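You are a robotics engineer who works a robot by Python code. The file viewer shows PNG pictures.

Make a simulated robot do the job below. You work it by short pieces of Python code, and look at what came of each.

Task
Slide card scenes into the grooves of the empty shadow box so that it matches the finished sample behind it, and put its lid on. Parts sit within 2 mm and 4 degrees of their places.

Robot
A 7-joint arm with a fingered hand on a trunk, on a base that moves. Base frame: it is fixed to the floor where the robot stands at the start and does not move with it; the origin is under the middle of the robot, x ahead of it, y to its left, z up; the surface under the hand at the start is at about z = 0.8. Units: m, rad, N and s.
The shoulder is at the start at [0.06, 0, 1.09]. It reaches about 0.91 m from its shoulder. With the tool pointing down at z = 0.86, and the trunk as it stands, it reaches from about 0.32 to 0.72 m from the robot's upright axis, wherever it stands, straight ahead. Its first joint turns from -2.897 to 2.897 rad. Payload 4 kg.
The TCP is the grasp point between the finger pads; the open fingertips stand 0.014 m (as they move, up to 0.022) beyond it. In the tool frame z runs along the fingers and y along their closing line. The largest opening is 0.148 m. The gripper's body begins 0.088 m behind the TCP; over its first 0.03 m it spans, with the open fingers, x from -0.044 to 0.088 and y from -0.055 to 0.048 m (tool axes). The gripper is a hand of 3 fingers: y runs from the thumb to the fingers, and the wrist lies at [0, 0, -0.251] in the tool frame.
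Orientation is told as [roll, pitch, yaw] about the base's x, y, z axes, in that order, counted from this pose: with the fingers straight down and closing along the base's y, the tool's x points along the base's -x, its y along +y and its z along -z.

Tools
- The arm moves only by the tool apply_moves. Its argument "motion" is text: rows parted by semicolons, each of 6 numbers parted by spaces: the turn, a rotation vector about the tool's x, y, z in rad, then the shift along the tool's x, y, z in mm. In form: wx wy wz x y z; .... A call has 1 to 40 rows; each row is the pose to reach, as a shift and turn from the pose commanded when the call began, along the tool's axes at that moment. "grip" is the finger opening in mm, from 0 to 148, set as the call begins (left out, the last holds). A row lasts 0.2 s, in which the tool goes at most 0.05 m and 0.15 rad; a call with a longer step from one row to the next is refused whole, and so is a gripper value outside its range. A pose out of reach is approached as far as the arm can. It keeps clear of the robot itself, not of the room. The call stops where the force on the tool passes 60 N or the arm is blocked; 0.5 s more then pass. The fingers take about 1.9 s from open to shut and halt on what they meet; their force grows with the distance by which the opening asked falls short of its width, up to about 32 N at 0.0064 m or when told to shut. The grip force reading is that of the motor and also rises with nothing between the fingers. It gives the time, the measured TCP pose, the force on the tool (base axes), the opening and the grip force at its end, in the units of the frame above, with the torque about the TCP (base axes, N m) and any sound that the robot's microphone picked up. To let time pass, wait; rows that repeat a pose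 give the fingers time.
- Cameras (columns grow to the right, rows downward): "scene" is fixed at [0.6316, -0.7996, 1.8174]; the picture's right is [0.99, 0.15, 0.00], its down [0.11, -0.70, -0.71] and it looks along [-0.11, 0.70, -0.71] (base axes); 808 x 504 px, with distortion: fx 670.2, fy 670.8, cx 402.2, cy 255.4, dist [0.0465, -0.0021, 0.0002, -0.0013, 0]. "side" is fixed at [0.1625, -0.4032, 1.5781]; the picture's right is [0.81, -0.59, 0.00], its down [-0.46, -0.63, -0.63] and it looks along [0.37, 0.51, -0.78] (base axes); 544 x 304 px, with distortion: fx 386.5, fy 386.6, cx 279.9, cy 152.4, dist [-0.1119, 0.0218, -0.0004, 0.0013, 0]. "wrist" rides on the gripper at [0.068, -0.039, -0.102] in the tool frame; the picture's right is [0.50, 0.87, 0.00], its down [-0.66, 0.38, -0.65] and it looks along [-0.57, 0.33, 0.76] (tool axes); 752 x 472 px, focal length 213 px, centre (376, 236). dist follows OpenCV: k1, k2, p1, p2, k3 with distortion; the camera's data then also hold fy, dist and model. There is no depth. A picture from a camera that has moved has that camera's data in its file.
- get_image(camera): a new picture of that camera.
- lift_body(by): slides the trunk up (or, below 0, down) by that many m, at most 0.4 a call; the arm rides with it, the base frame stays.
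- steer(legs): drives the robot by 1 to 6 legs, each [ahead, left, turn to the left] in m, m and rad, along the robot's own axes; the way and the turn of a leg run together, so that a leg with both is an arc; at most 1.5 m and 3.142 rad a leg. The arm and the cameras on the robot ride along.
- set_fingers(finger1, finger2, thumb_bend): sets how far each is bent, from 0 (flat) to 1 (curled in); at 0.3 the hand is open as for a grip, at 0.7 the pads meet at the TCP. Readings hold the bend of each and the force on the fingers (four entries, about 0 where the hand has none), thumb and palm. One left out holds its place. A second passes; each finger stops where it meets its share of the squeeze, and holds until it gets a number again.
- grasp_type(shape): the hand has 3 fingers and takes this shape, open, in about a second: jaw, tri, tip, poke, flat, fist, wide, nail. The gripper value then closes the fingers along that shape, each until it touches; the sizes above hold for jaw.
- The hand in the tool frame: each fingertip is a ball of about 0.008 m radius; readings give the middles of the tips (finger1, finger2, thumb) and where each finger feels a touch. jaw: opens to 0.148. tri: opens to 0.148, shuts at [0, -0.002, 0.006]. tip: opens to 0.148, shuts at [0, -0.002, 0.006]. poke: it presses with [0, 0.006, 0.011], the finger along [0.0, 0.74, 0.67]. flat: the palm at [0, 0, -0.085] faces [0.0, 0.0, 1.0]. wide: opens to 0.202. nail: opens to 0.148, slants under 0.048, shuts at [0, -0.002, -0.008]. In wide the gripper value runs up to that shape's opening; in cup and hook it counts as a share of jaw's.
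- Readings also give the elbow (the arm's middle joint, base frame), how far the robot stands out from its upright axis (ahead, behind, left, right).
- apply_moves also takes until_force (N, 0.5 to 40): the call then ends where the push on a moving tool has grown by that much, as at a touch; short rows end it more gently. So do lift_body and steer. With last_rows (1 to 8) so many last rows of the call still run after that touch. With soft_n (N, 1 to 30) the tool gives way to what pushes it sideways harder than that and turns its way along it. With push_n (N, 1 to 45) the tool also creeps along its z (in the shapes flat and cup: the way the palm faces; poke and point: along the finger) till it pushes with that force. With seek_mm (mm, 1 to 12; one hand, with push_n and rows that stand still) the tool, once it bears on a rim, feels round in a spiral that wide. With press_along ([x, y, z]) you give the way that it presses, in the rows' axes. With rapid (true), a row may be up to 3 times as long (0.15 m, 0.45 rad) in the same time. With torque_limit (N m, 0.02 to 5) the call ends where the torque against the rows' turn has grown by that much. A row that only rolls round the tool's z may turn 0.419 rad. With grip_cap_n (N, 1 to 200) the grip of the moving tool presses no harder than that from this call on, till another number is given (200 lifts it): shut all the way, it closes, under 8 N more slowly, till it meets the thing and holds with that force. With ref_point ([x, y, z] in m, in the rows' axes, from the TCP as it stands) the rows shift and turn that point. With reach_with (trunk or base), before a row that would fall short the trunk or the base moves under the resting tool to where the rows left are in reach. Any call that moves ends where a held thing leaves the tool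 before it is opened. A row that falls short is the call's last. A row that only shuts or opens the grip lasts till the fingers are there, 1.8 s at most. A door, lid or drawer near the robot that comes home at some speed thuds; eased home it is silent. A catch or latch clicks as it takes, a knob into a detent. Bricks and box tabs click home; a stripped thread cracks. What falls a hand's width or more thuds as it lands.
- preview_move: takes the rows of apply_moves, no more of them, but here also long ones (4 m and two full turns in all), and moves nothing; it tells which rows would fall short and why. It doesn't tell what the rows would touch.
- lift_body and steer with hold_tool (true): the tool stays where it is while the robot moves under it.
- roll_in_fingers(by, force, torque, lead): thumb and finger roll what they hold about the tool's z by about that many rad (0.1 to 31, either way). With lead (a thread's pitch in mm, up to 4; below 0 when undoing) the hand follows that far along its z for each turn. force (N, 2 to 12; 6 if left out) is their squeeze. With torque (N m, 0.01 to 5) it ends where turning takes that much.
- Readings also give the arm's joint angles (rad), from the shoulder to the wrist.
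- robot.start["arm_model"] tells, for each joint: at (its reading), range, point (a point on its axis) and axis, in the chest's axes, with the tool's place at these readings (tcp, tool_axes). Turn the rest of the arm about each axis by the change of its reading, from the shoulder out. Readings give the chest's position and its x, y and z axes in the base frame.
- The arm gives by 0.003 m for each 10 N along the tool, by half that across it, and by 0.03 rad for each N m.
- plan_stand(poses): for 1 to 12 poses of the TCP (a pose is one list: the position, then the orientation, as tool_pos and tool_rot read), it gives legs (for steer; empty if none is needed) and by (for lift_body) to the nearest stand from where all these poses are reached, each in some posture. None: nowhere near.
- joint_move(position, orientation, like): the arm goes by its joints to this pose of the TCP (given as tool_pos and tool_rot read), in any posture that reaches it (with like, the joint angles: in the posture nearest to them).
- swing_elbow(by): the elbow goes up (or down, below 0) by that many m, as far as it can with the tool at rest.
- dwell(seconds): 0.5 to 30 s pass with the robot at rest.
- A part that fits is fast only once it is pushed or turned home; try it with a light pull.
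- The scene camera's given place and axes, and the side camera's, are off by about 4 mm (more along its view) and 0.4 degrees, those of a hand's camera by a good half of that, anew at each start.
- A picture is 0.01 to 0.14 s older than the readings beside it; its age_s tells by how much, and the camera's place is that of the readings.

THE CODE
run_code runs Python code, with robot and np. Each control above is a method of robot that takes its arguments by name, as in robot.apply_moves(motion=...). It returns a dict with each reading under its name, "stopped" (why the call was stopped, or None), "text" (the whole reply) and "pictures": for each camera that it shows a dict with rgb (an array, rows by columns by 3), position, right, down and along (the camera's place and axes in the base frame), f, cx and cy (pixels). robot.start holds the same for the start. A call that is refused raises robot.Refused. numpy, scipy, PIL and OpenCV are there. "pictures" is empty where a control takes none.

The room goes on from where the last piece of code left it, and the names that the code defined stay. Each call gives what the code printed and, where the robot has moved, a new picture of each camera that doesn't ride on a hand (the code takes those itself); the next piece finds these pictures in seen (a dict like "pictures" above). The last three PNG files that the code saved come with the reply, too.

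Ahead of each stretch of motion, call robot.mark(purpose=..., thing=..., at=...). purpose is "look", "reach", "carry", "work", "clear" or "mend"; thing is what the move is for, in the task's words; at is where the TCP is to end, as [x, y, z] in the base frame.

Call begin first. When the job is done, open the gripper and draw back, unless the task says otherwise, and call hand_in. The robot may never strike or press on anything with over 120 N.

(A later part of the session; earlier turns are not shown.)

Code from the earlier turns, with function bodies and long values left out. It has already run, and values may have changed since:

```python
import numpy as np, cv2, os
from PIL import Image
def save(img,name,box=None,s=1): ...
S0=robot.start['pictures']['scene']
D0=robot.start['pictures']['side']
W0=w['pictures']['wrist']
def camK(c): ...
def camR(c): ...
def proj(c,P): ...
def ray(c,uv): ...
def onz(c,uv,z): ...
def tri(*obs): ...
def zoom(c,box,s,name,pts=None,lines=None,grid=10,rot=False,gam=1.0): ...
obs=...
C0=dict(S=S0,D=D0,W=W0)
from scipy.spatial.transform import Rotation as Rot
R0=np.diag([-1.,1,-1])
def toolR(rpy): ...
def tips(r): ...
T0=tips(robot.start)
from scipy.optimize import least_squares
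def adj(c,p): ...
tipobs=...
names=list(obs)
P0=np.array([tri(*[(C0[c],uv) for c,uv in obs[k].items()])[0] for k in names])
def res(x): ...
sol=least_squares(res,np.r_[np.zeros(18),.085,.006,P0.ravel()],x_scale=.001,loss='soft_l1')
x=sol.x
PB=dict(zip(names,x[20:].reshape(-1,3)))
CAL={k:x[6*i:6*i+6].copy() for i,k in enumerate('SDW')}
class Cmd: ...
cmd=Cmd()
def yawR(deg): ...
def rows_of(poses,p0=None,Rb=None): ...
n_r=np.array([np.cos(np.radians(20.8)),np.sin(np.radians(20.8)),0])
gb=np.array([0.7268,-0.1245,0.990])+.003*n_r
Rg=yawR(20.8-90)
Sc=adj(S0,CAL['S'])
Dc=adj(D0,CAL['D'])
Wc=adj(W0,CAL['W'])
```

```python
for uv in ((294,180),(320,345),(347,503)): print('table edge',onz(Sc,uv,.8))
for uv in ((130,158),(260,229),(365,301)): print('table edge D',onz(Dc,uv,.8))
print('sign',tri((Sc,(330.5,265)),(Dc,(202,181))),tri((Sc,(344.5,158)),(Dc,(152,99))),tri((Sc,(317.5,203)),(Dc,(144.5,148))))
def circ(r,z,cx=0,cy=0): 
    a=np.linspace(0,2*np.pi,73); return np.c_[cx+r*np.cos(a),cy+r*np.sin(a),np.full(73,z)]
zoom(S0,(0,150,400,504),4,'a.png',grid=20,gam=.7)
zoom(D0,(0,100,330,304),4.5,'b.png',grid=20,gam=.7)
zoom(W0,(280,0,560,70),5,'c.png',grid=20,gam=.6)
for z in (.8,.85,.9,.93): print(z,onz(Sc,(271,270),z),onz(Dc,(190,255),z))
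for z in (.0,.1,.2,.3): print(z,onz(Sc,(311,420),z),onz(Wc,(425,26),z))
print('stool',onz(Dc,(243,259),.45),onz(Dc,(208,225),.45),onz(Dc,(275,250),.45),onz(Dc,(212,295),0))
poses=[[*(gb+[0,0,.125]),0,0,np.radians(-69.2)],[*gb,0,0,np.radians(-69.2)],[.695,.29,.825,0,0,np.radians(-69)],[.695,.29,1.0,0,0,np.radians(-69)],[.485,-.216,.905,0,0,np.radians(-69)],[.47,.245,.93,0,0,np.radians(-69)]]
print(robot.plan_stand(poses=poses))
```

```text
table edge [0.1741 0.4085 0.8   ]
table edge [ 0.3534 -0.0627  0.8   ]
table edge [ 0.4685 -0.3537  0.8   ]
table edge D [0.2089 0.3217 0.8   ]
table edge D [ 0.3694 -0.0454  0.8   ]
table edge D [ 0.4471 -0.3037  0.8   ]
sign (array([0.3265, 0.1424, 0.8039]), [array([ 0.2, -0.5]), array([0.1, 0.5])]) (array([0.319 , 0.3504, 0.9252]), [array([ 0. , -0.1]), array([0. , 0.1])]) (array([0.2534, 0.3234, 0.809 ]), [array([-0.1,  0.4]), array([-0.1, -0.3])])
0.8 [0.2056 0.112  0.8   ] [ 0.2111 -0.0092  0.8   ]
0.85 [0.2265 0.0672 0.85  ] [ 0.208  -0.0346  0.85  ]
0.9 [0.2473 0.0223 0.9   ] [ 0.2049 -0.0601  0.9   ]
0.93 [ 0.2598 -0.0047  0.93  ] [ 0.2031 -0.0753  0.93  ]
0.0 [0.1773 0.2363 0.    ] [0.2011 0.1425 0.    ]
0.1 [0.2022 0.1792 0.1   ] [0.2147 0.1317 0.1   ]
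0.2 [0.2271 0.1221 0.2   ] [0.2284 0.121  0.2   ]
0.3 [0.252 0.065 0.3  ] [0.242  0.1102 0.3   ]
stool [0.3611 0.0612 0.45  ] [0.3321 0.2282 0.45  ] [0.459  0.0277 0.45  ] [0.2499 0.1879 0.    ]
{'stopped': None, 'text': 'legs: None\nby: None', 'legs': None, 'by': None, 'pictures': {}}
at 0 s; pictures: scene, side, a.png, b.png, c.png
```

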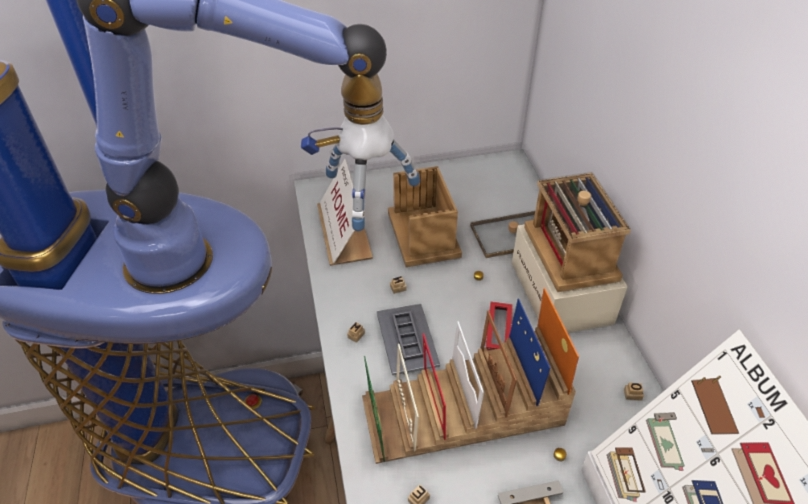

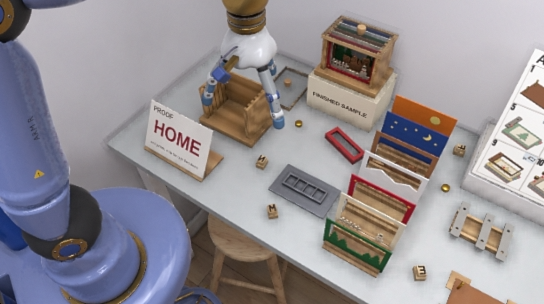

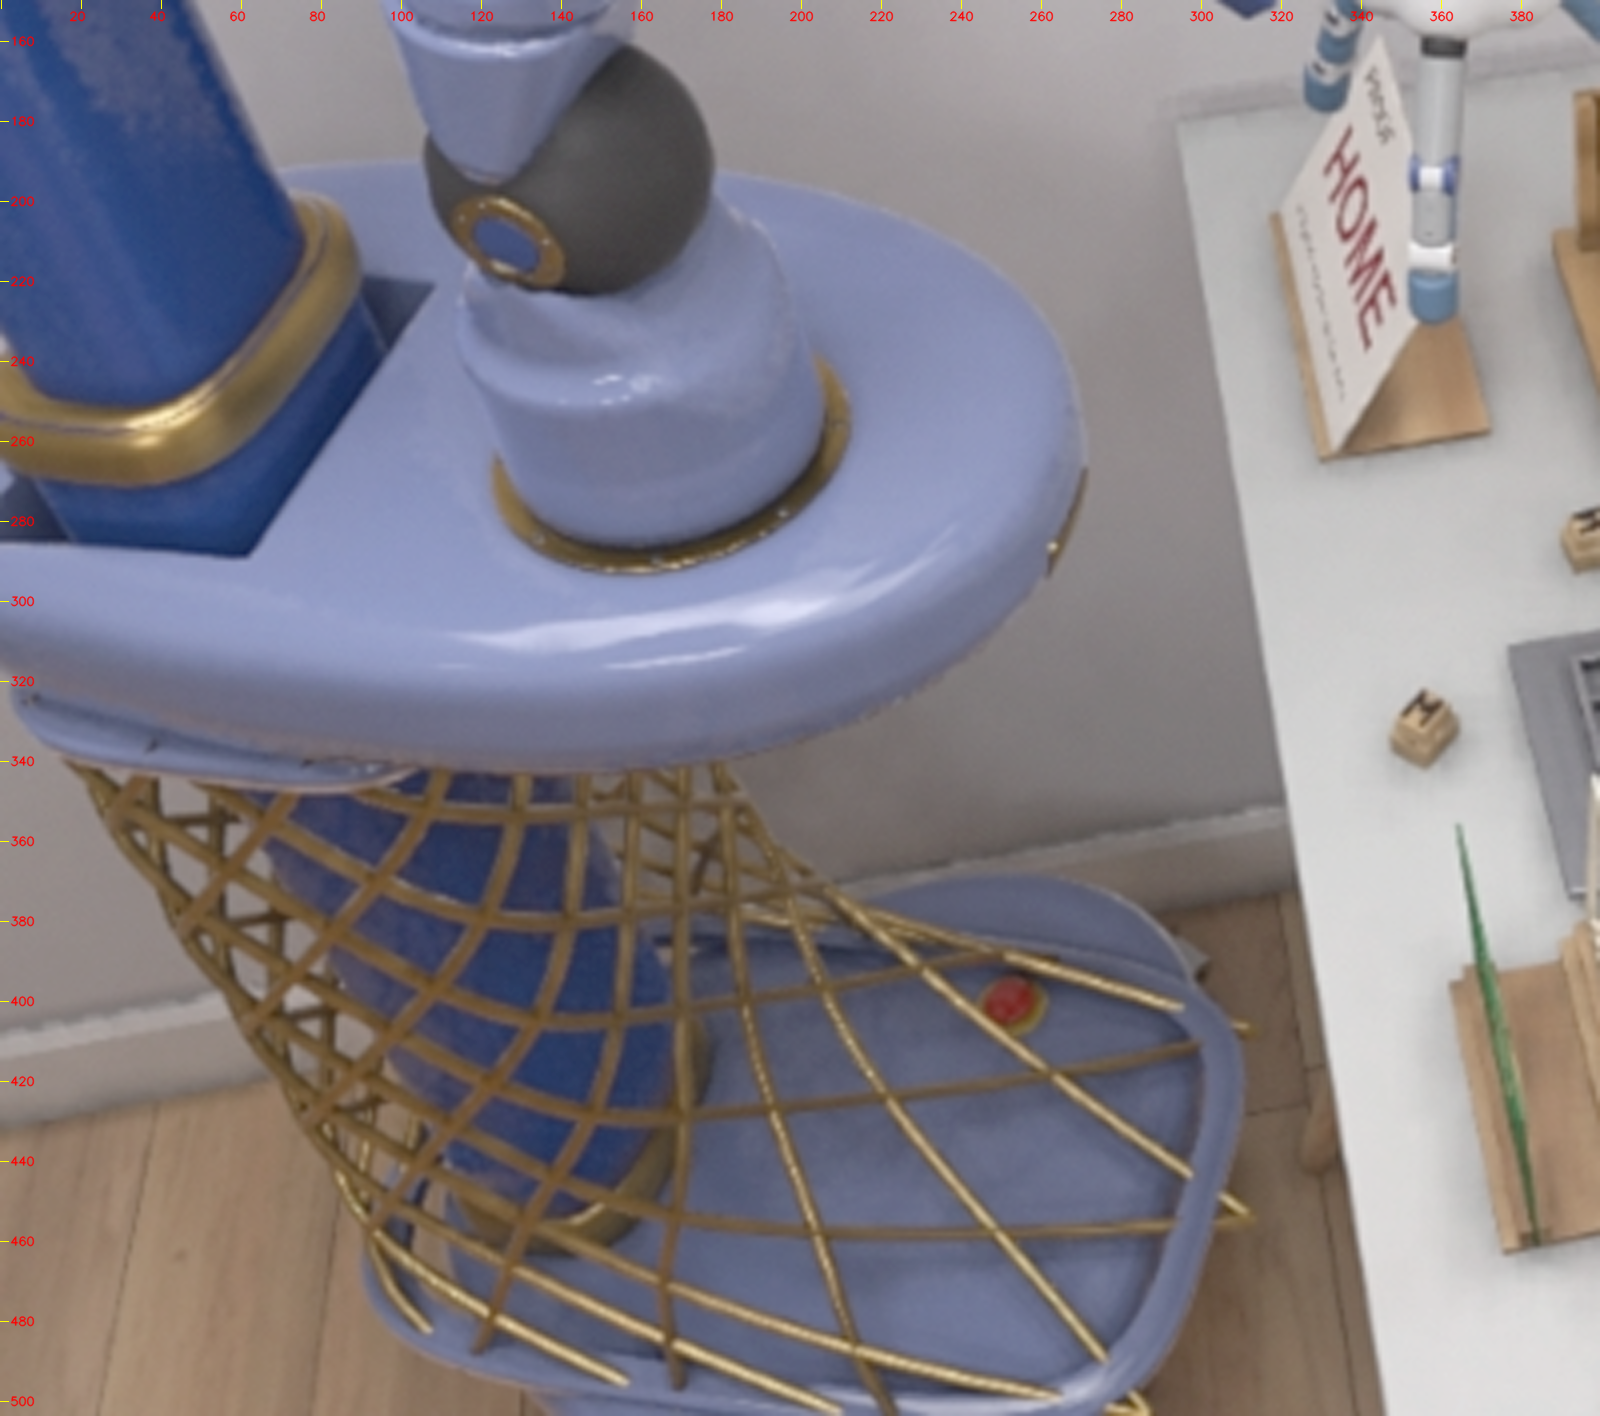

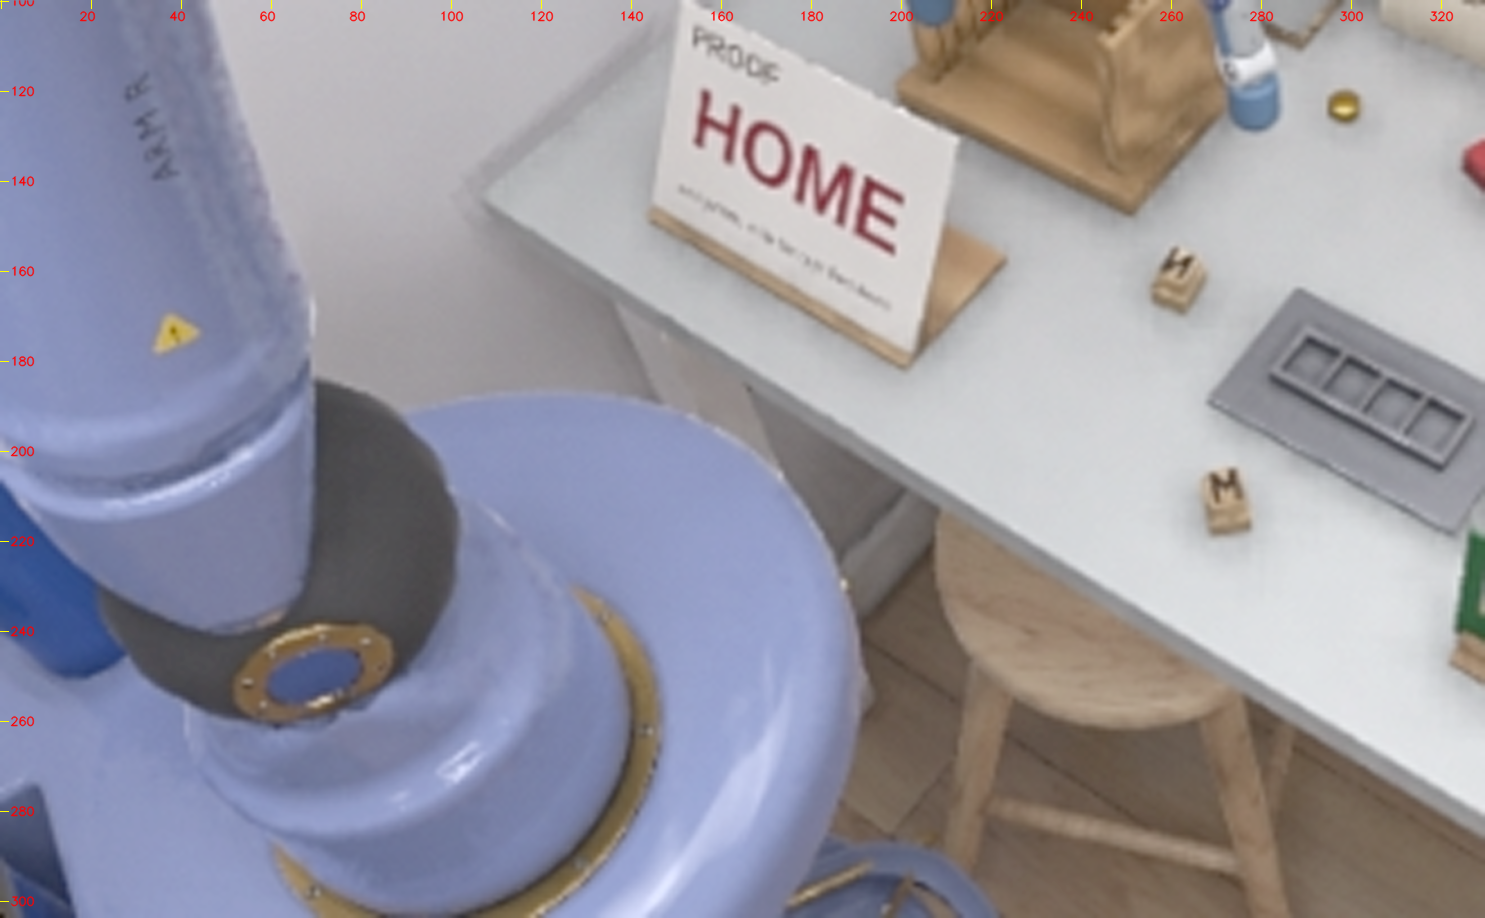

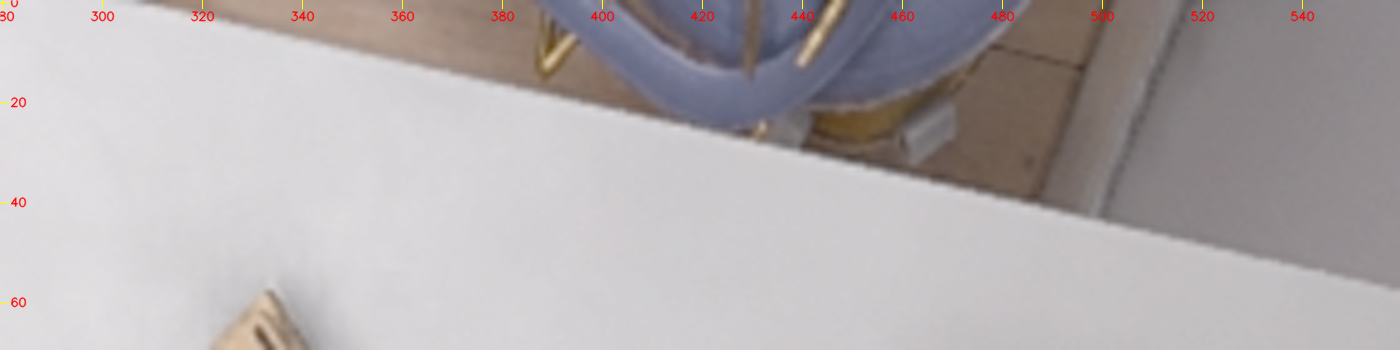

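```python
print('foot',onz(Sc,(329,442),0))
print('wall',onz(Sc,(2,430),0),onz(Sc,(318,372),0),onz(Wc,(488,38),0),onz(Wc,(500,2),0))
for z in (.35,.4,.45,.5):
    pts=np.array([onz(Dc,uv,z)[:2] for uv in ((208,215),(208,228),(213,240),(225,250),(243,257),(260,257),(274,252))])
    A=np.c_[2*pts,np.ones(len(pts))]; s=np.linalg.lstsq(A,(pts**2).sum(1),rcond=None)[0]; print(z,s[:2],np.sqrt(s[2]+s[0]**2+s[1]**2))
for z in (0,.1,.15,.2,.3,.4): print(z,'L',onz(Dc,(213,290),z),'R',onz(Dc,(282,302),z),'rung',onz(Dc,(216,279),z),onz(Dc,(278,291),z),'top',onz(Dc,(220,247),z),onz(Dc,(270,256),z))
for idx in ([0],[1],[0,1],[2],[2,3],[0,1,2,3],[0,1,4,5],[2,3,5],[4,5]):
    print(idx,robot.plan_stand(poses=[poses[i] for i in idx])['text'].replace('\n',' '))
zoom(S0,(280,340,380,504),7,'a.png',grid=10,gam=.6)
zoom(D0,(170,195,310,304),8,'b.png',grid=10,gam=.6)
```

```text
foot [0.249  0.1722 0.    ]
wall [-0.7274  0.0735 -0.    ] [0.1557 0.4109 0.    ] [0.0993 0.3884 0.    ] [0.0071 0.3477 0.    ]
0.35 [0.4958 0.2232] 0.16185141621350949
0.4 [0.4822 0.1976] 0.1552479981112601
0.45 [0.4686 0.1721] 0.14864458000901185
0.5 [0.4551 0.1465] 0.14204116190676452
0 L [0.2641 0.2038 0.    ] R [ 0.4665 -0.0027  0.    ] rung [0.2986 0.2374 0.    ] [0.4802 0.0438 0.    ] top [0.3883 0.3539 0.    ] [0.5433 0.1899 0.    ]
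0.1 L [0.2577 0.1652 0.1   ] R [ 0.4472 -0.0281  0.1   ] rung [0.29   0.1967 0.1   ] [0.4601 0.0154 0.1   ] top [0.374  0.3058 0.1   ] [0.5191 0.1523 0.1   ]
0.15 L [0.2545 0.1459 0.15  ] R [ 0.4376 -0.0408  0.15  ] rung [0.2857 0.1764 0.15  ] [0.45   0.0012 0.15  ] top [0.3668 0.2818 0.15  ] [0.5071 0.1334 0.15  ]
0.2 L [0.2512 0.1267 0.2   ] R [ 0.4279 -0.0536  0.2   ] rung [0.2814 0.1561 0.2   ] [ 0.4399 -0.013   0.2   ] top [0.3597 0.2577 0.2   ] [0.495  0.1146 0.2   ]
0.3 L [0.2448 0.0881 0.3   ] R [ 0.4087 -0.079   0.3   ] rung [0.2728 0.1154 0.3   ] [ 0.4198 -0.0413  0.3   ] top [0.3454 0.2097 0.3   ] [0.4709 0.0769 0.3   ]
0.4 L [0.2384 0.0496 0.4   ] R [ 0.3894 -0.1044  0.4   ] rung [0.2642 0.0747 0.4   ] [ 0.3997 -0.0697  0.4   ] top [0.3311 0.1616 0.4   ] [0.4467 0.0393 0.4   ]
[0] legs: [[0.225, -0.225, 0.0]] by: 0.0
[1] legs: [[0.15, -0.15, 0.0]] by: 0.0
[0, 1] legs: [[0.225, -0.225, 0.0]] by: 0.0
[2] legs: None by: None
[2, 3] legs: None by: None
[0, 1, 2, 3] legs: None by: None
[0, 1, 4, 5] legs: [[0.15, -0.15, 0.0]] by: 0.0
[2, 3, 5] legs: None by: None
[4, 5] legs: [] by: 0.0
at 0 s; pictures: scene, side, a.png, b.png
```

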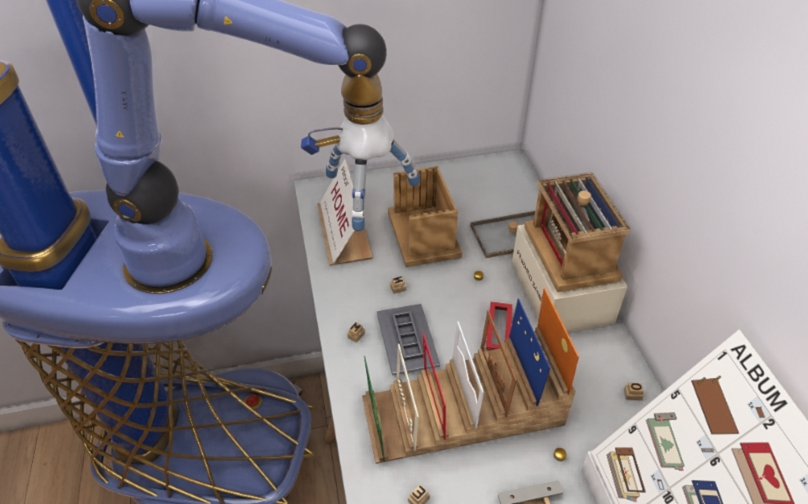

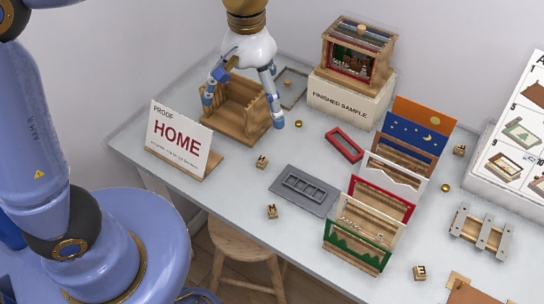

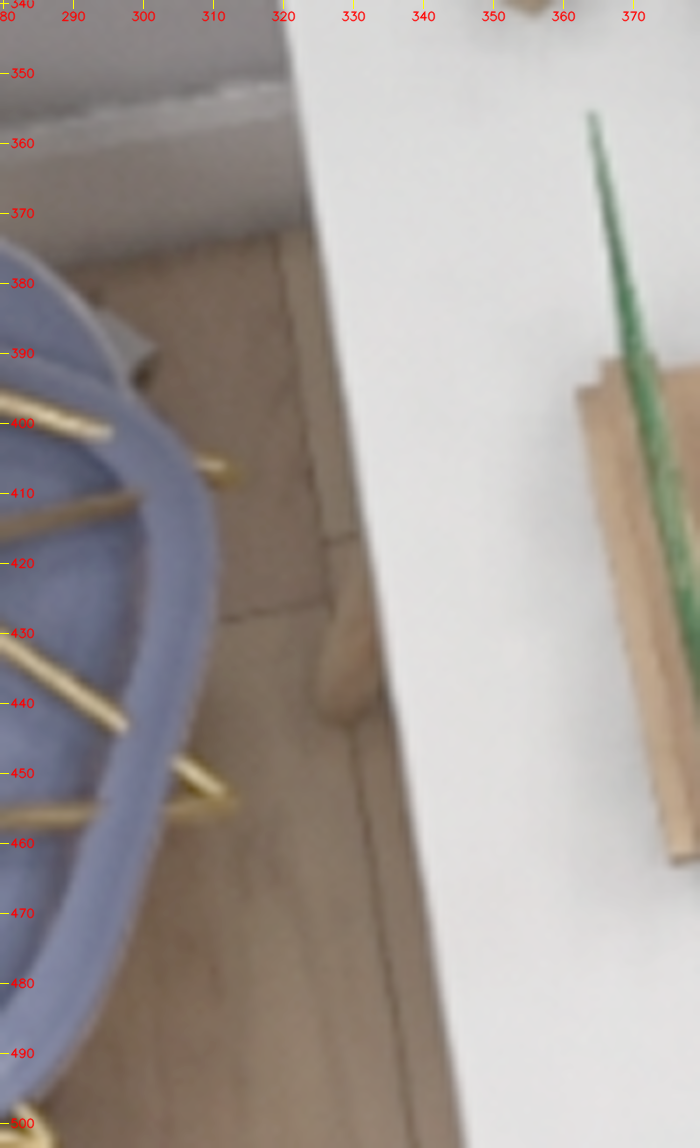

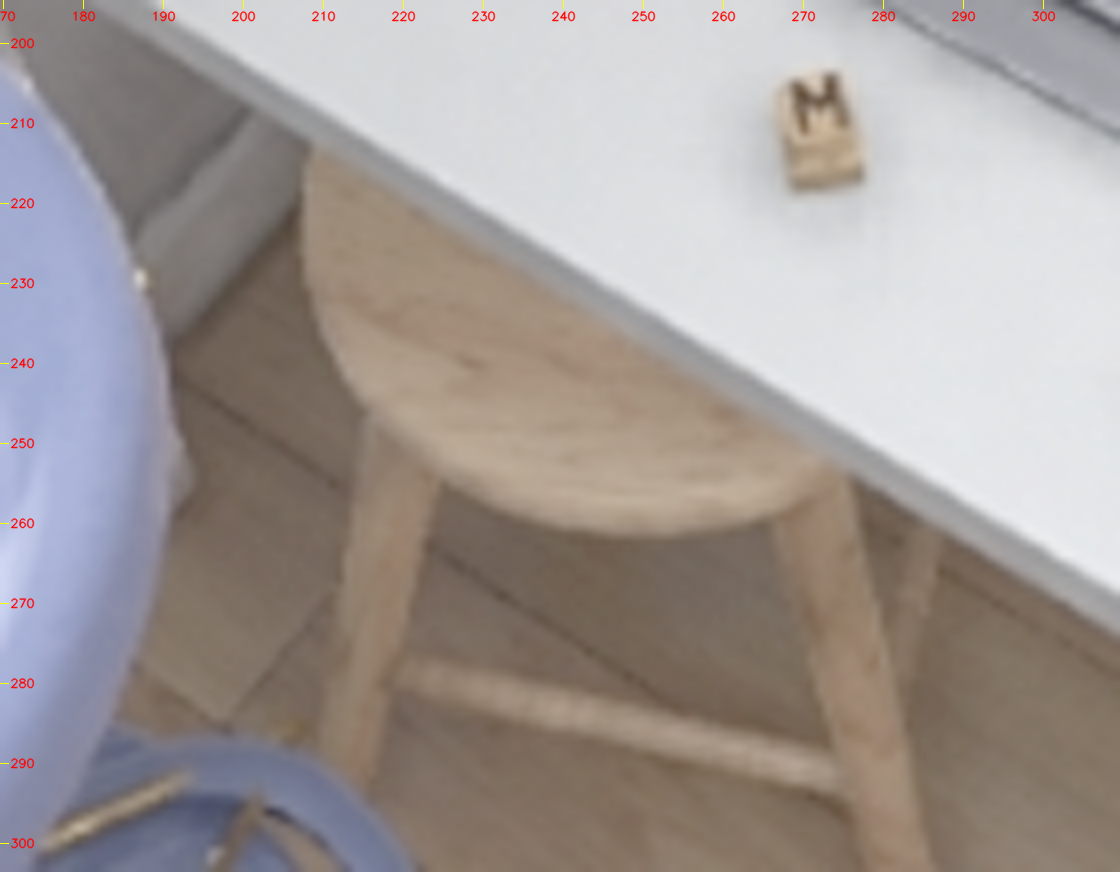

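```python
print('wire',tri((Sc,(313,454)),(Wc,(388,15))),tri((Sc,(313,407)),(Wc,(431,26))))
print('roller',tri((Sc,(298,389)),(Wc,(465,26))))
def topview(c,z,xr=(-.4,.7),yr=(-.55,.55),res=.001):
    xs=np.arange(xr[1],xr[0],-res); ys=np.arange(yr[1],yr[0],-res)
    X,Y=np.meshgrid(xs,ys,indexing='ij'); uv=proj(c,np.c_[X.ravel(),Y.ravel(),np.full(X.size,z)]).astype(np.float32)
    im=cv2.remap(c['rgb'],uv[:,0].reshape(X.shape),uv[:,1].reshape(X.shape),cv2.INTER_CUBIC)
    st=.1 if xr[1]-xr[0]>.5 else .02
    for v in np.arange(np.ceil(xr[0]/st)*st,xr[1],st):
        i=int(round((xr[1]-v)/res)); cv2.line(im,(0,i),(im.shape[1],i),(255,255,0),1); cv2.putText(im,'%.2f'%v,(2,i-2),0,.45,(255,0,0),1)
    for v in np.arange(np.ceil(yr[0]/st)*st,yr[1],st):
        j=int(round((yr[1]-v)/res)); cv2.line(im,(j,0),(j,im.shape[0]),(255,255,0),1); cv2.putText(im,'%.2f'%v,(j+2,14),0,.45,(255,0,0),1)
    return im
Image.fromarray(topview(Sc,.24)).save('a.png')
Image.fromarray(topview(Sc,.90)).save('b.png')
ims=[topview(c,.808,(.6,.8),(.18,.42),.0004) for c in (Sc,Dc,Wc)]
Image.fromarray(np.hstack(ims)).save('c.png')
```

```text
wire (array([0.271 , 0.0009, 0.2488]), [array([ 0.9, -0. ]), array([ 0.2, -1. ])]) (array([0.2299, 0.1332, 0.2479]), [array([-1.7,  0. ]), array([-0.7,  1.9])])
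roller (array([0.1498, 0.2488, 0.143 ]), [array([0.1, 0. ]), array([ 0. , -0.1])])
at 0 s; pictures: a.png, b.png, c.png
```

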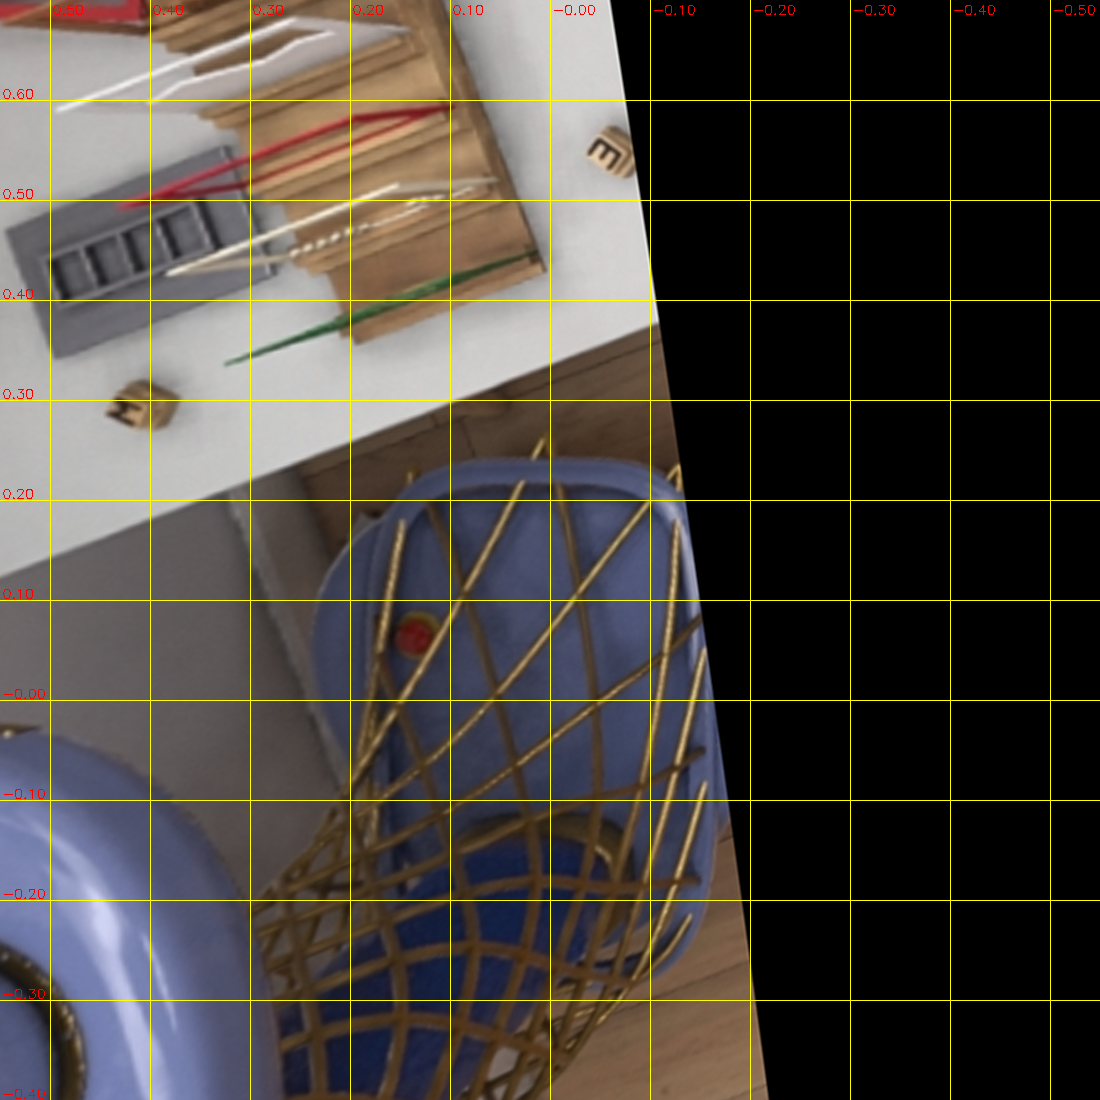

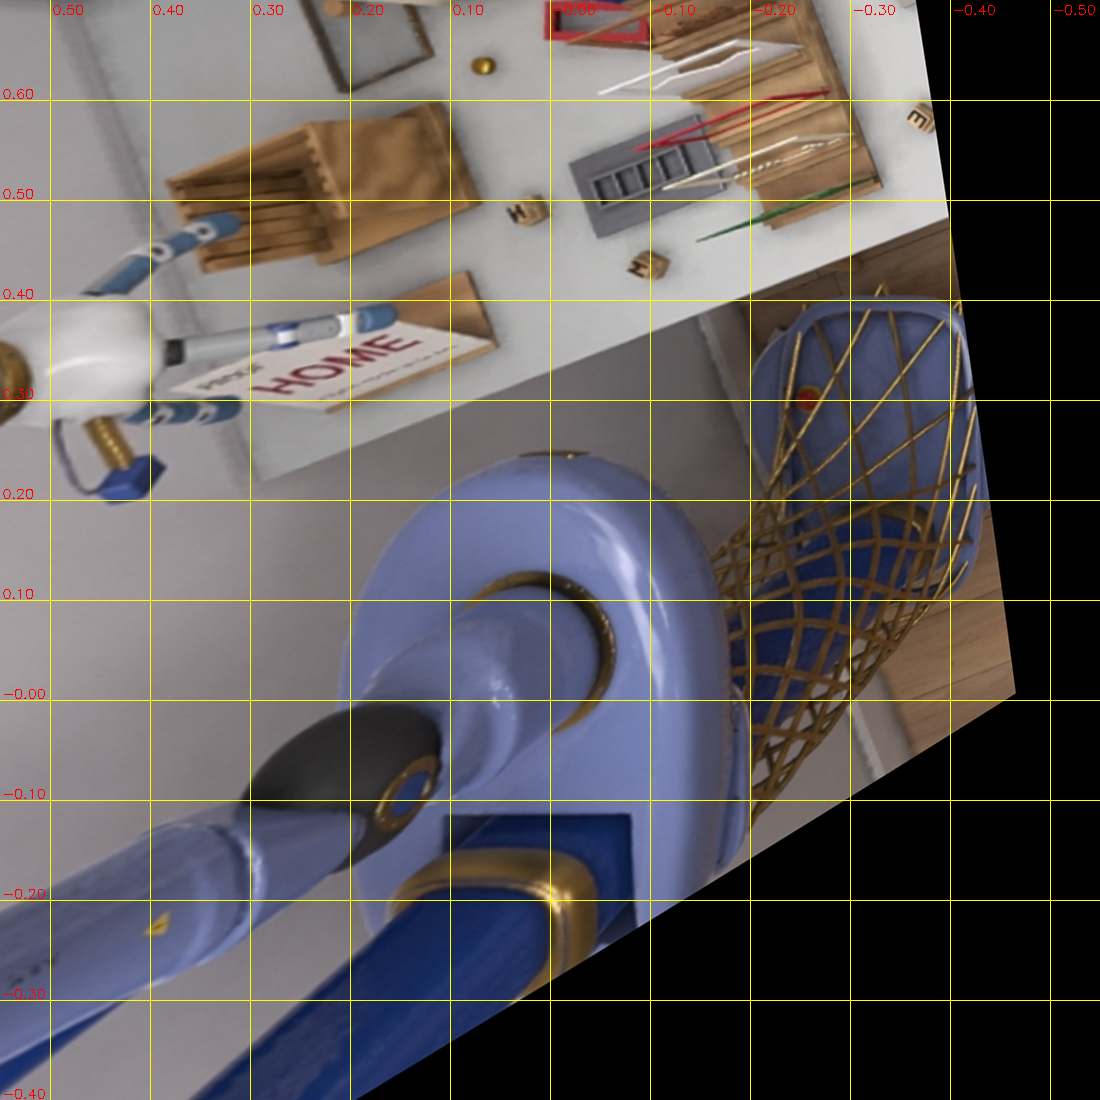

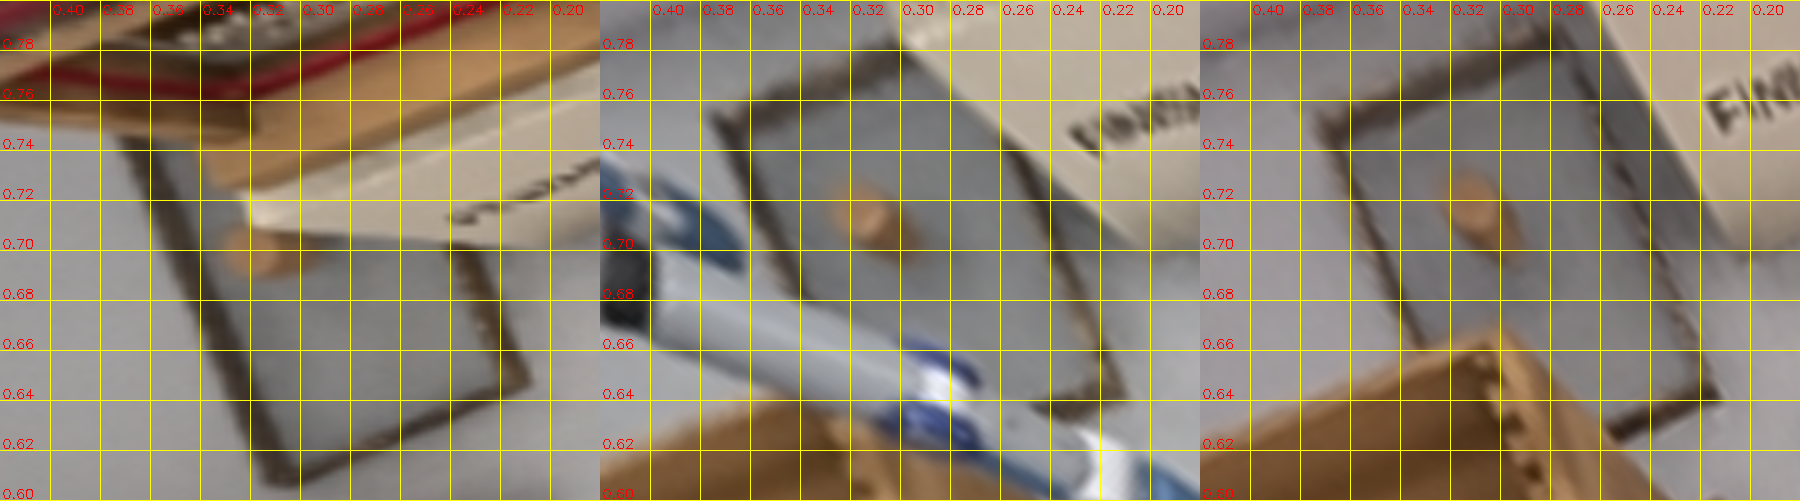

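```python
th=.5; D=np.array([.135,-.13])
c_,s_=np.cos(th/2),np.sin(th/2); leg=np.array([[c_,s_],[-s_,c_]])@D*(th/2)/s_
Rz=Rot.from_euler('z',th).as_matrix(); pe=Rz@cmd.p+[*D,0]
print(leg,pe)
robot.mark(purpose='reach',thing='blue night-sky card',at=[float(v) for v in pe])
r=robot.steer(legs=[[float(leg[0]),float(leg[1]),th]]); print(r['text'])
LOG=[dict(r=robot.start,S=S0,D=D0,W=W0)]
def snap(r):
    e=dict(r=r)
    for k,nm in (('S','scene'),('D','side'),('W','wrist')): e[k]=robot.get_image(camera=nm)['pictures'][nm]
    LOG.append(e); return e
e=snap(r); save(e['W']['rgb'],'w.png',s=2)
```

```text
[ 0.0997 -0.161 ] [0.4889 0.1264 1.0932]
t: 1.9
tool_pos: [0.4875, 0.128, 1.0934]
tool_rot: [0.0, -0.001, 0.508]
ft_force: [-1.0, -0.5, -0.2]
moment: [0.0, -0.03, -0.01]
grip_width: 0.1479
finger_force: 0.0
shape: jaw
bend: [0.3, 0.3, 0.3]
finger forces: [0.0, 0.0, 0.0, 0.1, 0.0, 0.1]
fingertips: [[0.0703, 0.0405, 0.0061], [-0.0714, 0.0412, 0.0057], [0.0003, -0.0827, 0.0055]]
joint angles: [0.091, 0.077, 0.251, 1.854, -0.021, 1.215, -1.403]
elbow: [0.2379, -0.069, 1.4227]
trunk travel left (down, up): [-0.525, 0.065]
robot x, y, heading: [0.1378, -0.1343, 0.496]
stands out: [0.516, 0.341, 0.328, 0.326]
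chest position: [0.1346, -0.1303, 1.0903]
chest axes: [[0.875, 0.4841, 0.0002], [-0.4841, 0.875, -0.0004], [-0.0004, 0.0002, 1.0]]
at 2 s; pictures: scene, side, w.png
```

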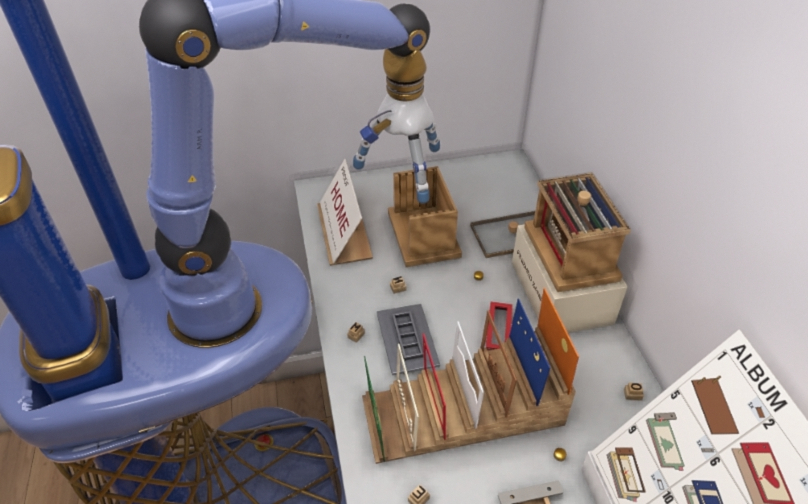

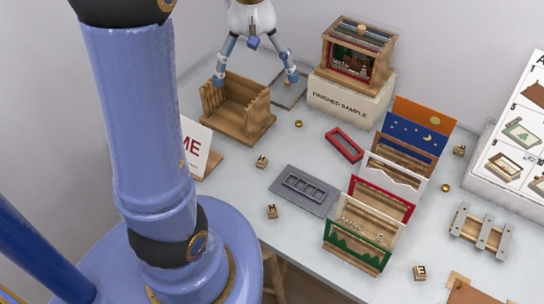

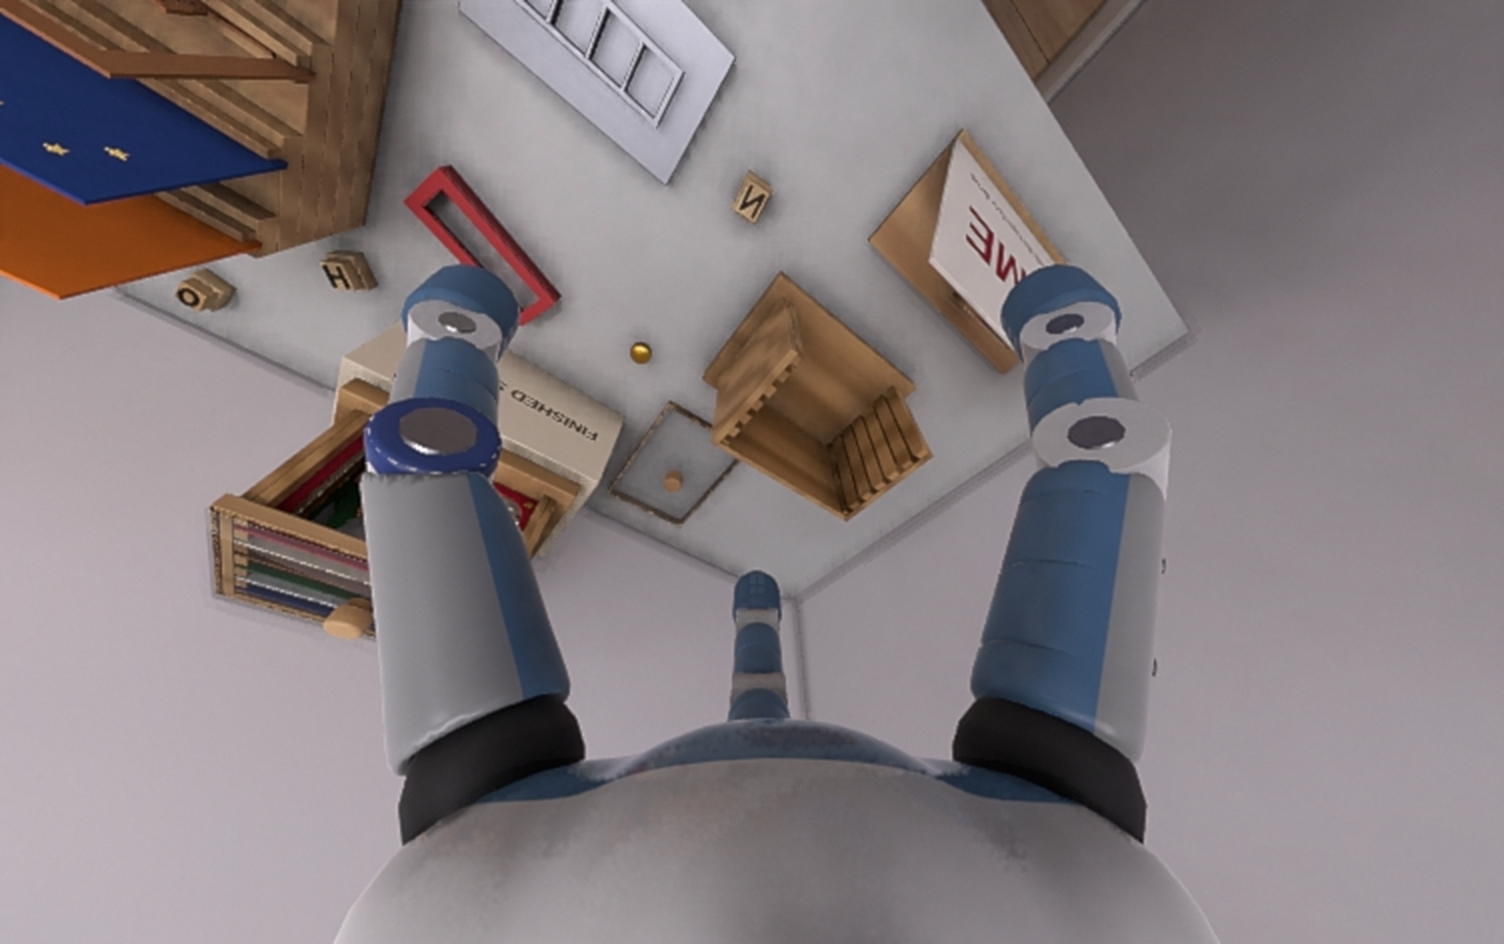

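```python
cmd.p=np.array([0.4873,0.128,1.0933]); cmd.R=toolR([0,0,.506])
def path(wps,Rend=None,blend=.03,v=.045,wmax=.135,acc=.016,rs=(0,1)):
    """rounded polyline from the commanded pose through wps; the turn runs over the share rs of the way"""
    P=[cmd.p.copy()]+[np.array(p,float) for p in wps]; Rend=cmd.R if Rend is None else Rend
    pts=[P[0]]
    for i in range(1,len(P)-1):
        a,b,c=P[i-1],P[i],P[i+1]; la,lc=np.linalg.norm(b-a),np.linalg.norm(c-b)
        bl=blend[i-1] if hasattr(blend,'__len__') else blend
        s=b+(a-b)/la*min(bl,la*(.9 if i==1 else .5)); f=b+(c-b)/lc*min(bl,lc*(.9 if i==len(P)-2 else .5))
        pts+=[(1-t)**2*s+2*t*(1-t)*b+t*t*f for t in np.linspace(0,1,25)]
    pts.append(P[-1]); pts=np.array(pts)
    L=np.r_[0,np.cumsum(np.linalg.norm(np.diff(pts,axis=0),axis=1)+1e-9)]
    u=np.linspace(0,1,801); Q=np.c_[[np.interp(u*L[-1],L,pts[:,k]) for k in range(3)]].T
    wv=Rot.from_matrix(cmd.R.T@Rend).as_rotvec(); fr=np.clip((u-rs[0])/(rs[1]-rs[0]),0,1)
    cost=np.maximum(np.linalg.norm(np.diff(Q,axis=0),axis=1)/v,np.linalg.norm(wv)*np.diff(fr)/wmax)
    Cc=np.r_[0,np.cumsum(cost)]; tot=Cc[-1]; a=acc/v
    sp=np.minimum(1,np.sqrt(2*a*np.maximum(np.minimum(Cc,tot-Cc),1e-4)))
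    T=np.r_[0,np.cumsum(cost/((sp[1:]+sp[:-1])/2))]; N=max(1,int(np.ceil(T[-1])))
    uu=np.interp(np.arange(1,N+1)/N*T[-1],T,u)
    return [(np.array([np.interp(s,u,Q[:,k]) for k in range(3)]),cmd.R@Rot.from_rotvec(wv*np.interp(s,u,fr)).as_matrix()) for s in uu]
def brief(r):
    print({k:r.get(k) for k in ('stopped','t','tool_pos','tool_rot','ft_force','moment','grip_width','finger_force','finger forces','fingertips','joint angles')})
    print('cmd',cmd.p,Rot.from_matrix(cmd.R@R0).as_euler('xyz'),'err mm',(np.array(r['tool_pos'])-cmd.p)*1000)
def run(poses,**kw):
    r=robot.apply_moves(motion=rows_of(poses),**kw)
    if r['stopped']: cmd.p=np.array(r['tool_pos']); cmd.R=toolR(r['tool_rot'])
    else: cmd.p,cmd.R=poses[-1][0].copy(),poses[-1][1].copy()
    return r
hov=gb+[0,0,.045]
ps=path([[.68,-.07,1.075],hov],Rg,blend=.06); print(len(ps))
pv=robot.preview_move(motion=rows_of(ps+[(gb,Rg),(gb+[0,0,.12],Rg)])); print(pv['text'])
if 'every row' in pv['text']:
    robot.mark(purpose='reach',thing='blue night-sky card',at=[float(v) for v in hov])
    r=run(ps,grip=42); print(r['text']); brief(r)
    e=snap(r); save(e['W']['rgb'],'w.png',s=2)
```

```text
16
every row is in reach
fingertips at the last pose, as now bent (base frame): [[0.742, -0.043, 1.104], [0.792, -0.176, 1.104], [0.652, -0.153, 1.104]]
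t: 5.5
tool_pos: [0.728, -0.1245, 1.0348]
tool_rot: [0.003, 0.002, -1.208]
ft_force: [-0.4, 0.2, -0.8]
moment: [-0.03, -0.04, 0.02]
grip_width: 0.0425
finger_force: 0.1
shape: jaw
bend: [0.59, 0.59, 0.59]
finger forces: [0.1, 0.0, 0.0, 0.0, 0.0, 0.1]
fingertips: [[0.0256, 0.0142, 0.0066], [-0.0252, 0.0137, 0.0066], [-0.0003, -0.0291, 0.0052]]
joint angles: [0.431, 0.613, -0.187, 1.264, 0.115, 1.274, -0.476]
elbow: [0.4072, -0.0931, 1.3444]
joints allow a turn about the tool's z of: [3.84, -2.793]
trunk travel left (down, up): [-0.525, 0.065]
robot x, y, heading: [0.1375, -0.1342, 0.494]
stands out: [0.576, 0.34, 0.327, 0.348]
chest position: [0.1348, -0.1303, 1.0903]
chest axes: [[0.8756, 0.4831, -0.0002], [-0.4831, 0.8756, 0.0], [0.0001, 0.0001, 1.0]]
{'stopped': None, 't': 5.5, 'tool_pos': [0.728, -0.1245, 1.0348], 'tool_rot': [0.003, 0.002, -1.208], 'ft_force': [-0.4, 0.2, -0.8], 'moment': [-0.03, -0.04, 0.02], 'grip_width': 0.0425, 'finger_force': 0.1, 'finger forces': [0.1, 0.0, 0.0, 0.0, 0.0, 0.1], 'fingertips': [[0.0256, 0.0142, 0.0066], [-0.0252, 0.0137, 0.0066], [-0.0003, -0.0291, 0.0052]], 'joint angles': [0.431, 0.613, -0.187, 1.264, 0.115, 1.274, -0.476]}
cmd [ 0.7296 -0.1234  1.035 ] [ 0.      0.     -1.2078] err mm [-1.6045 -1.0653 -0.2   ]
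at 5 s; pictures: scene, side, w.png
```

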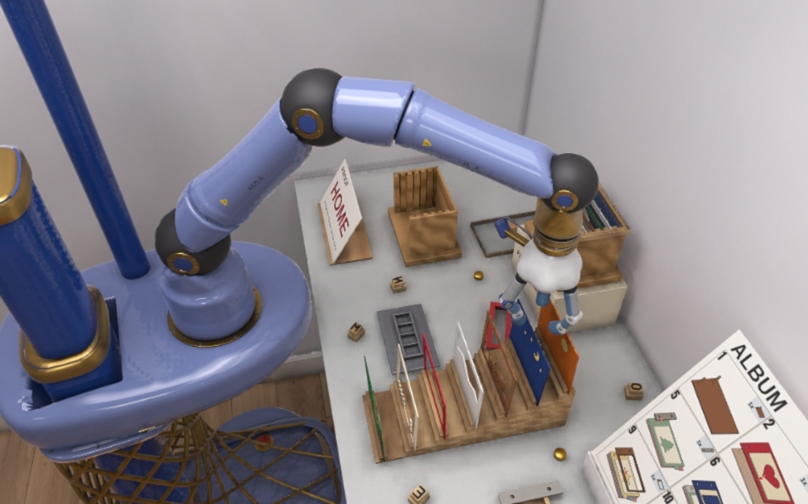

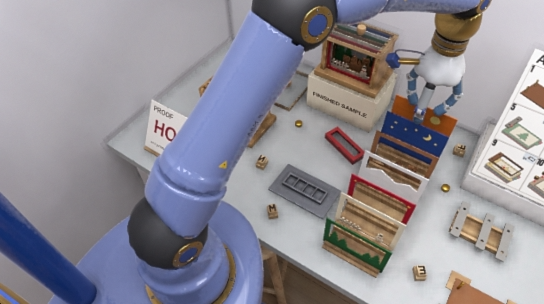

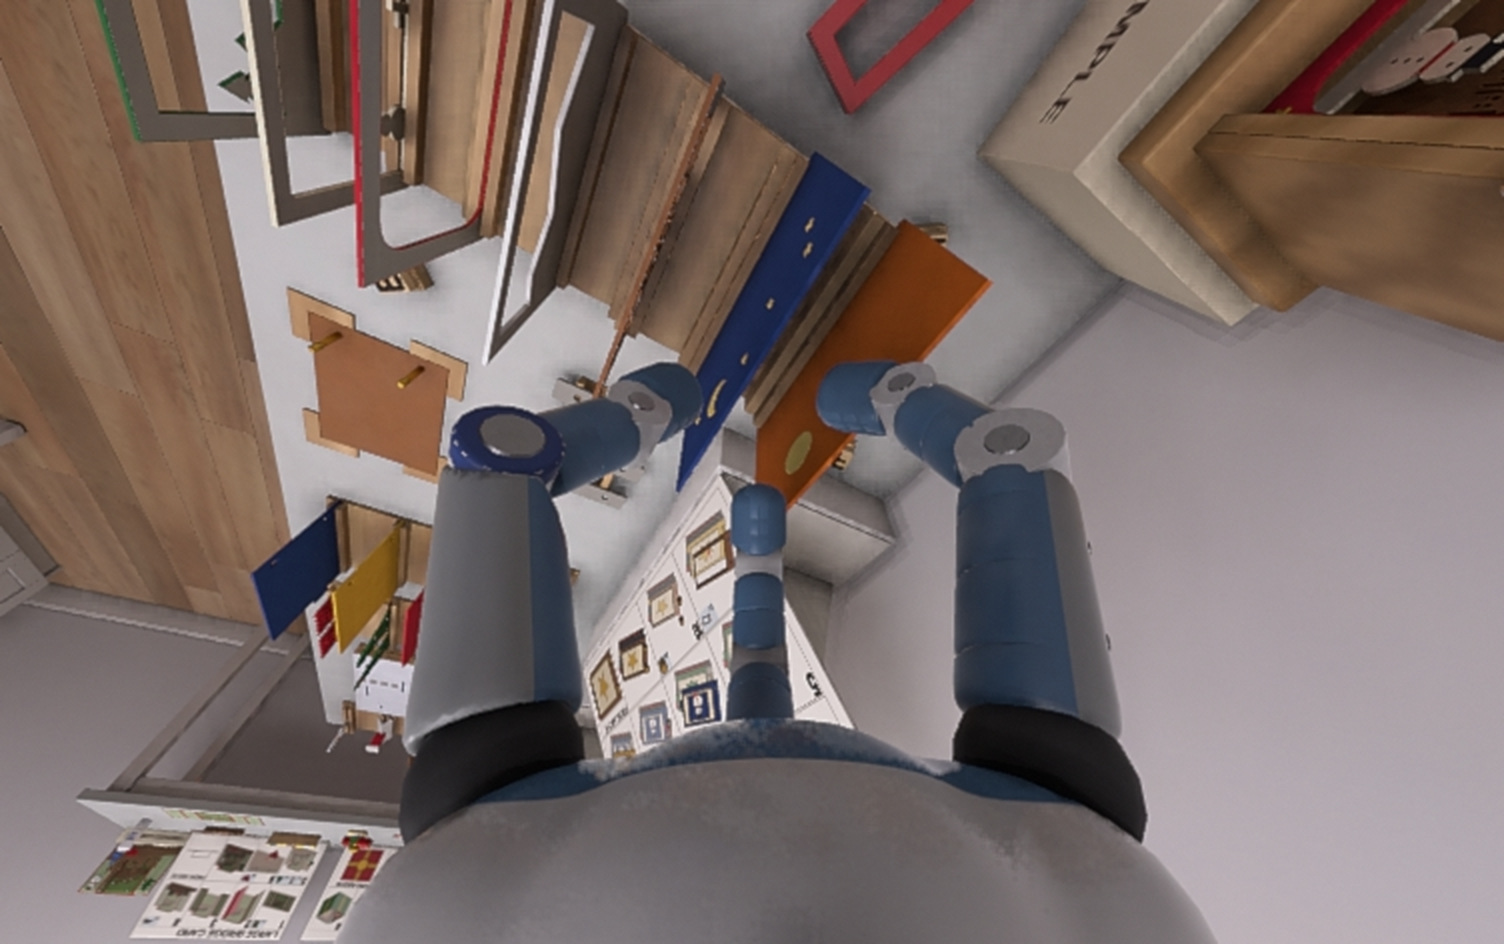

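```python
e=LOG[2]
zoom(e['W'],(30,0,280,200),6,'a.png',gam=.7)
zoom(e['W'],(280,20,510,280),6,'b.png',gam=.7)
zoom(e['S'],(480,200,600,360),8,'c.png',gam=.8,pts=proj(adj(e['S'],CAL['S']),tips(e['r'])))
```

```text
at 5 s; pictures: a.png, b.png, c.png
```

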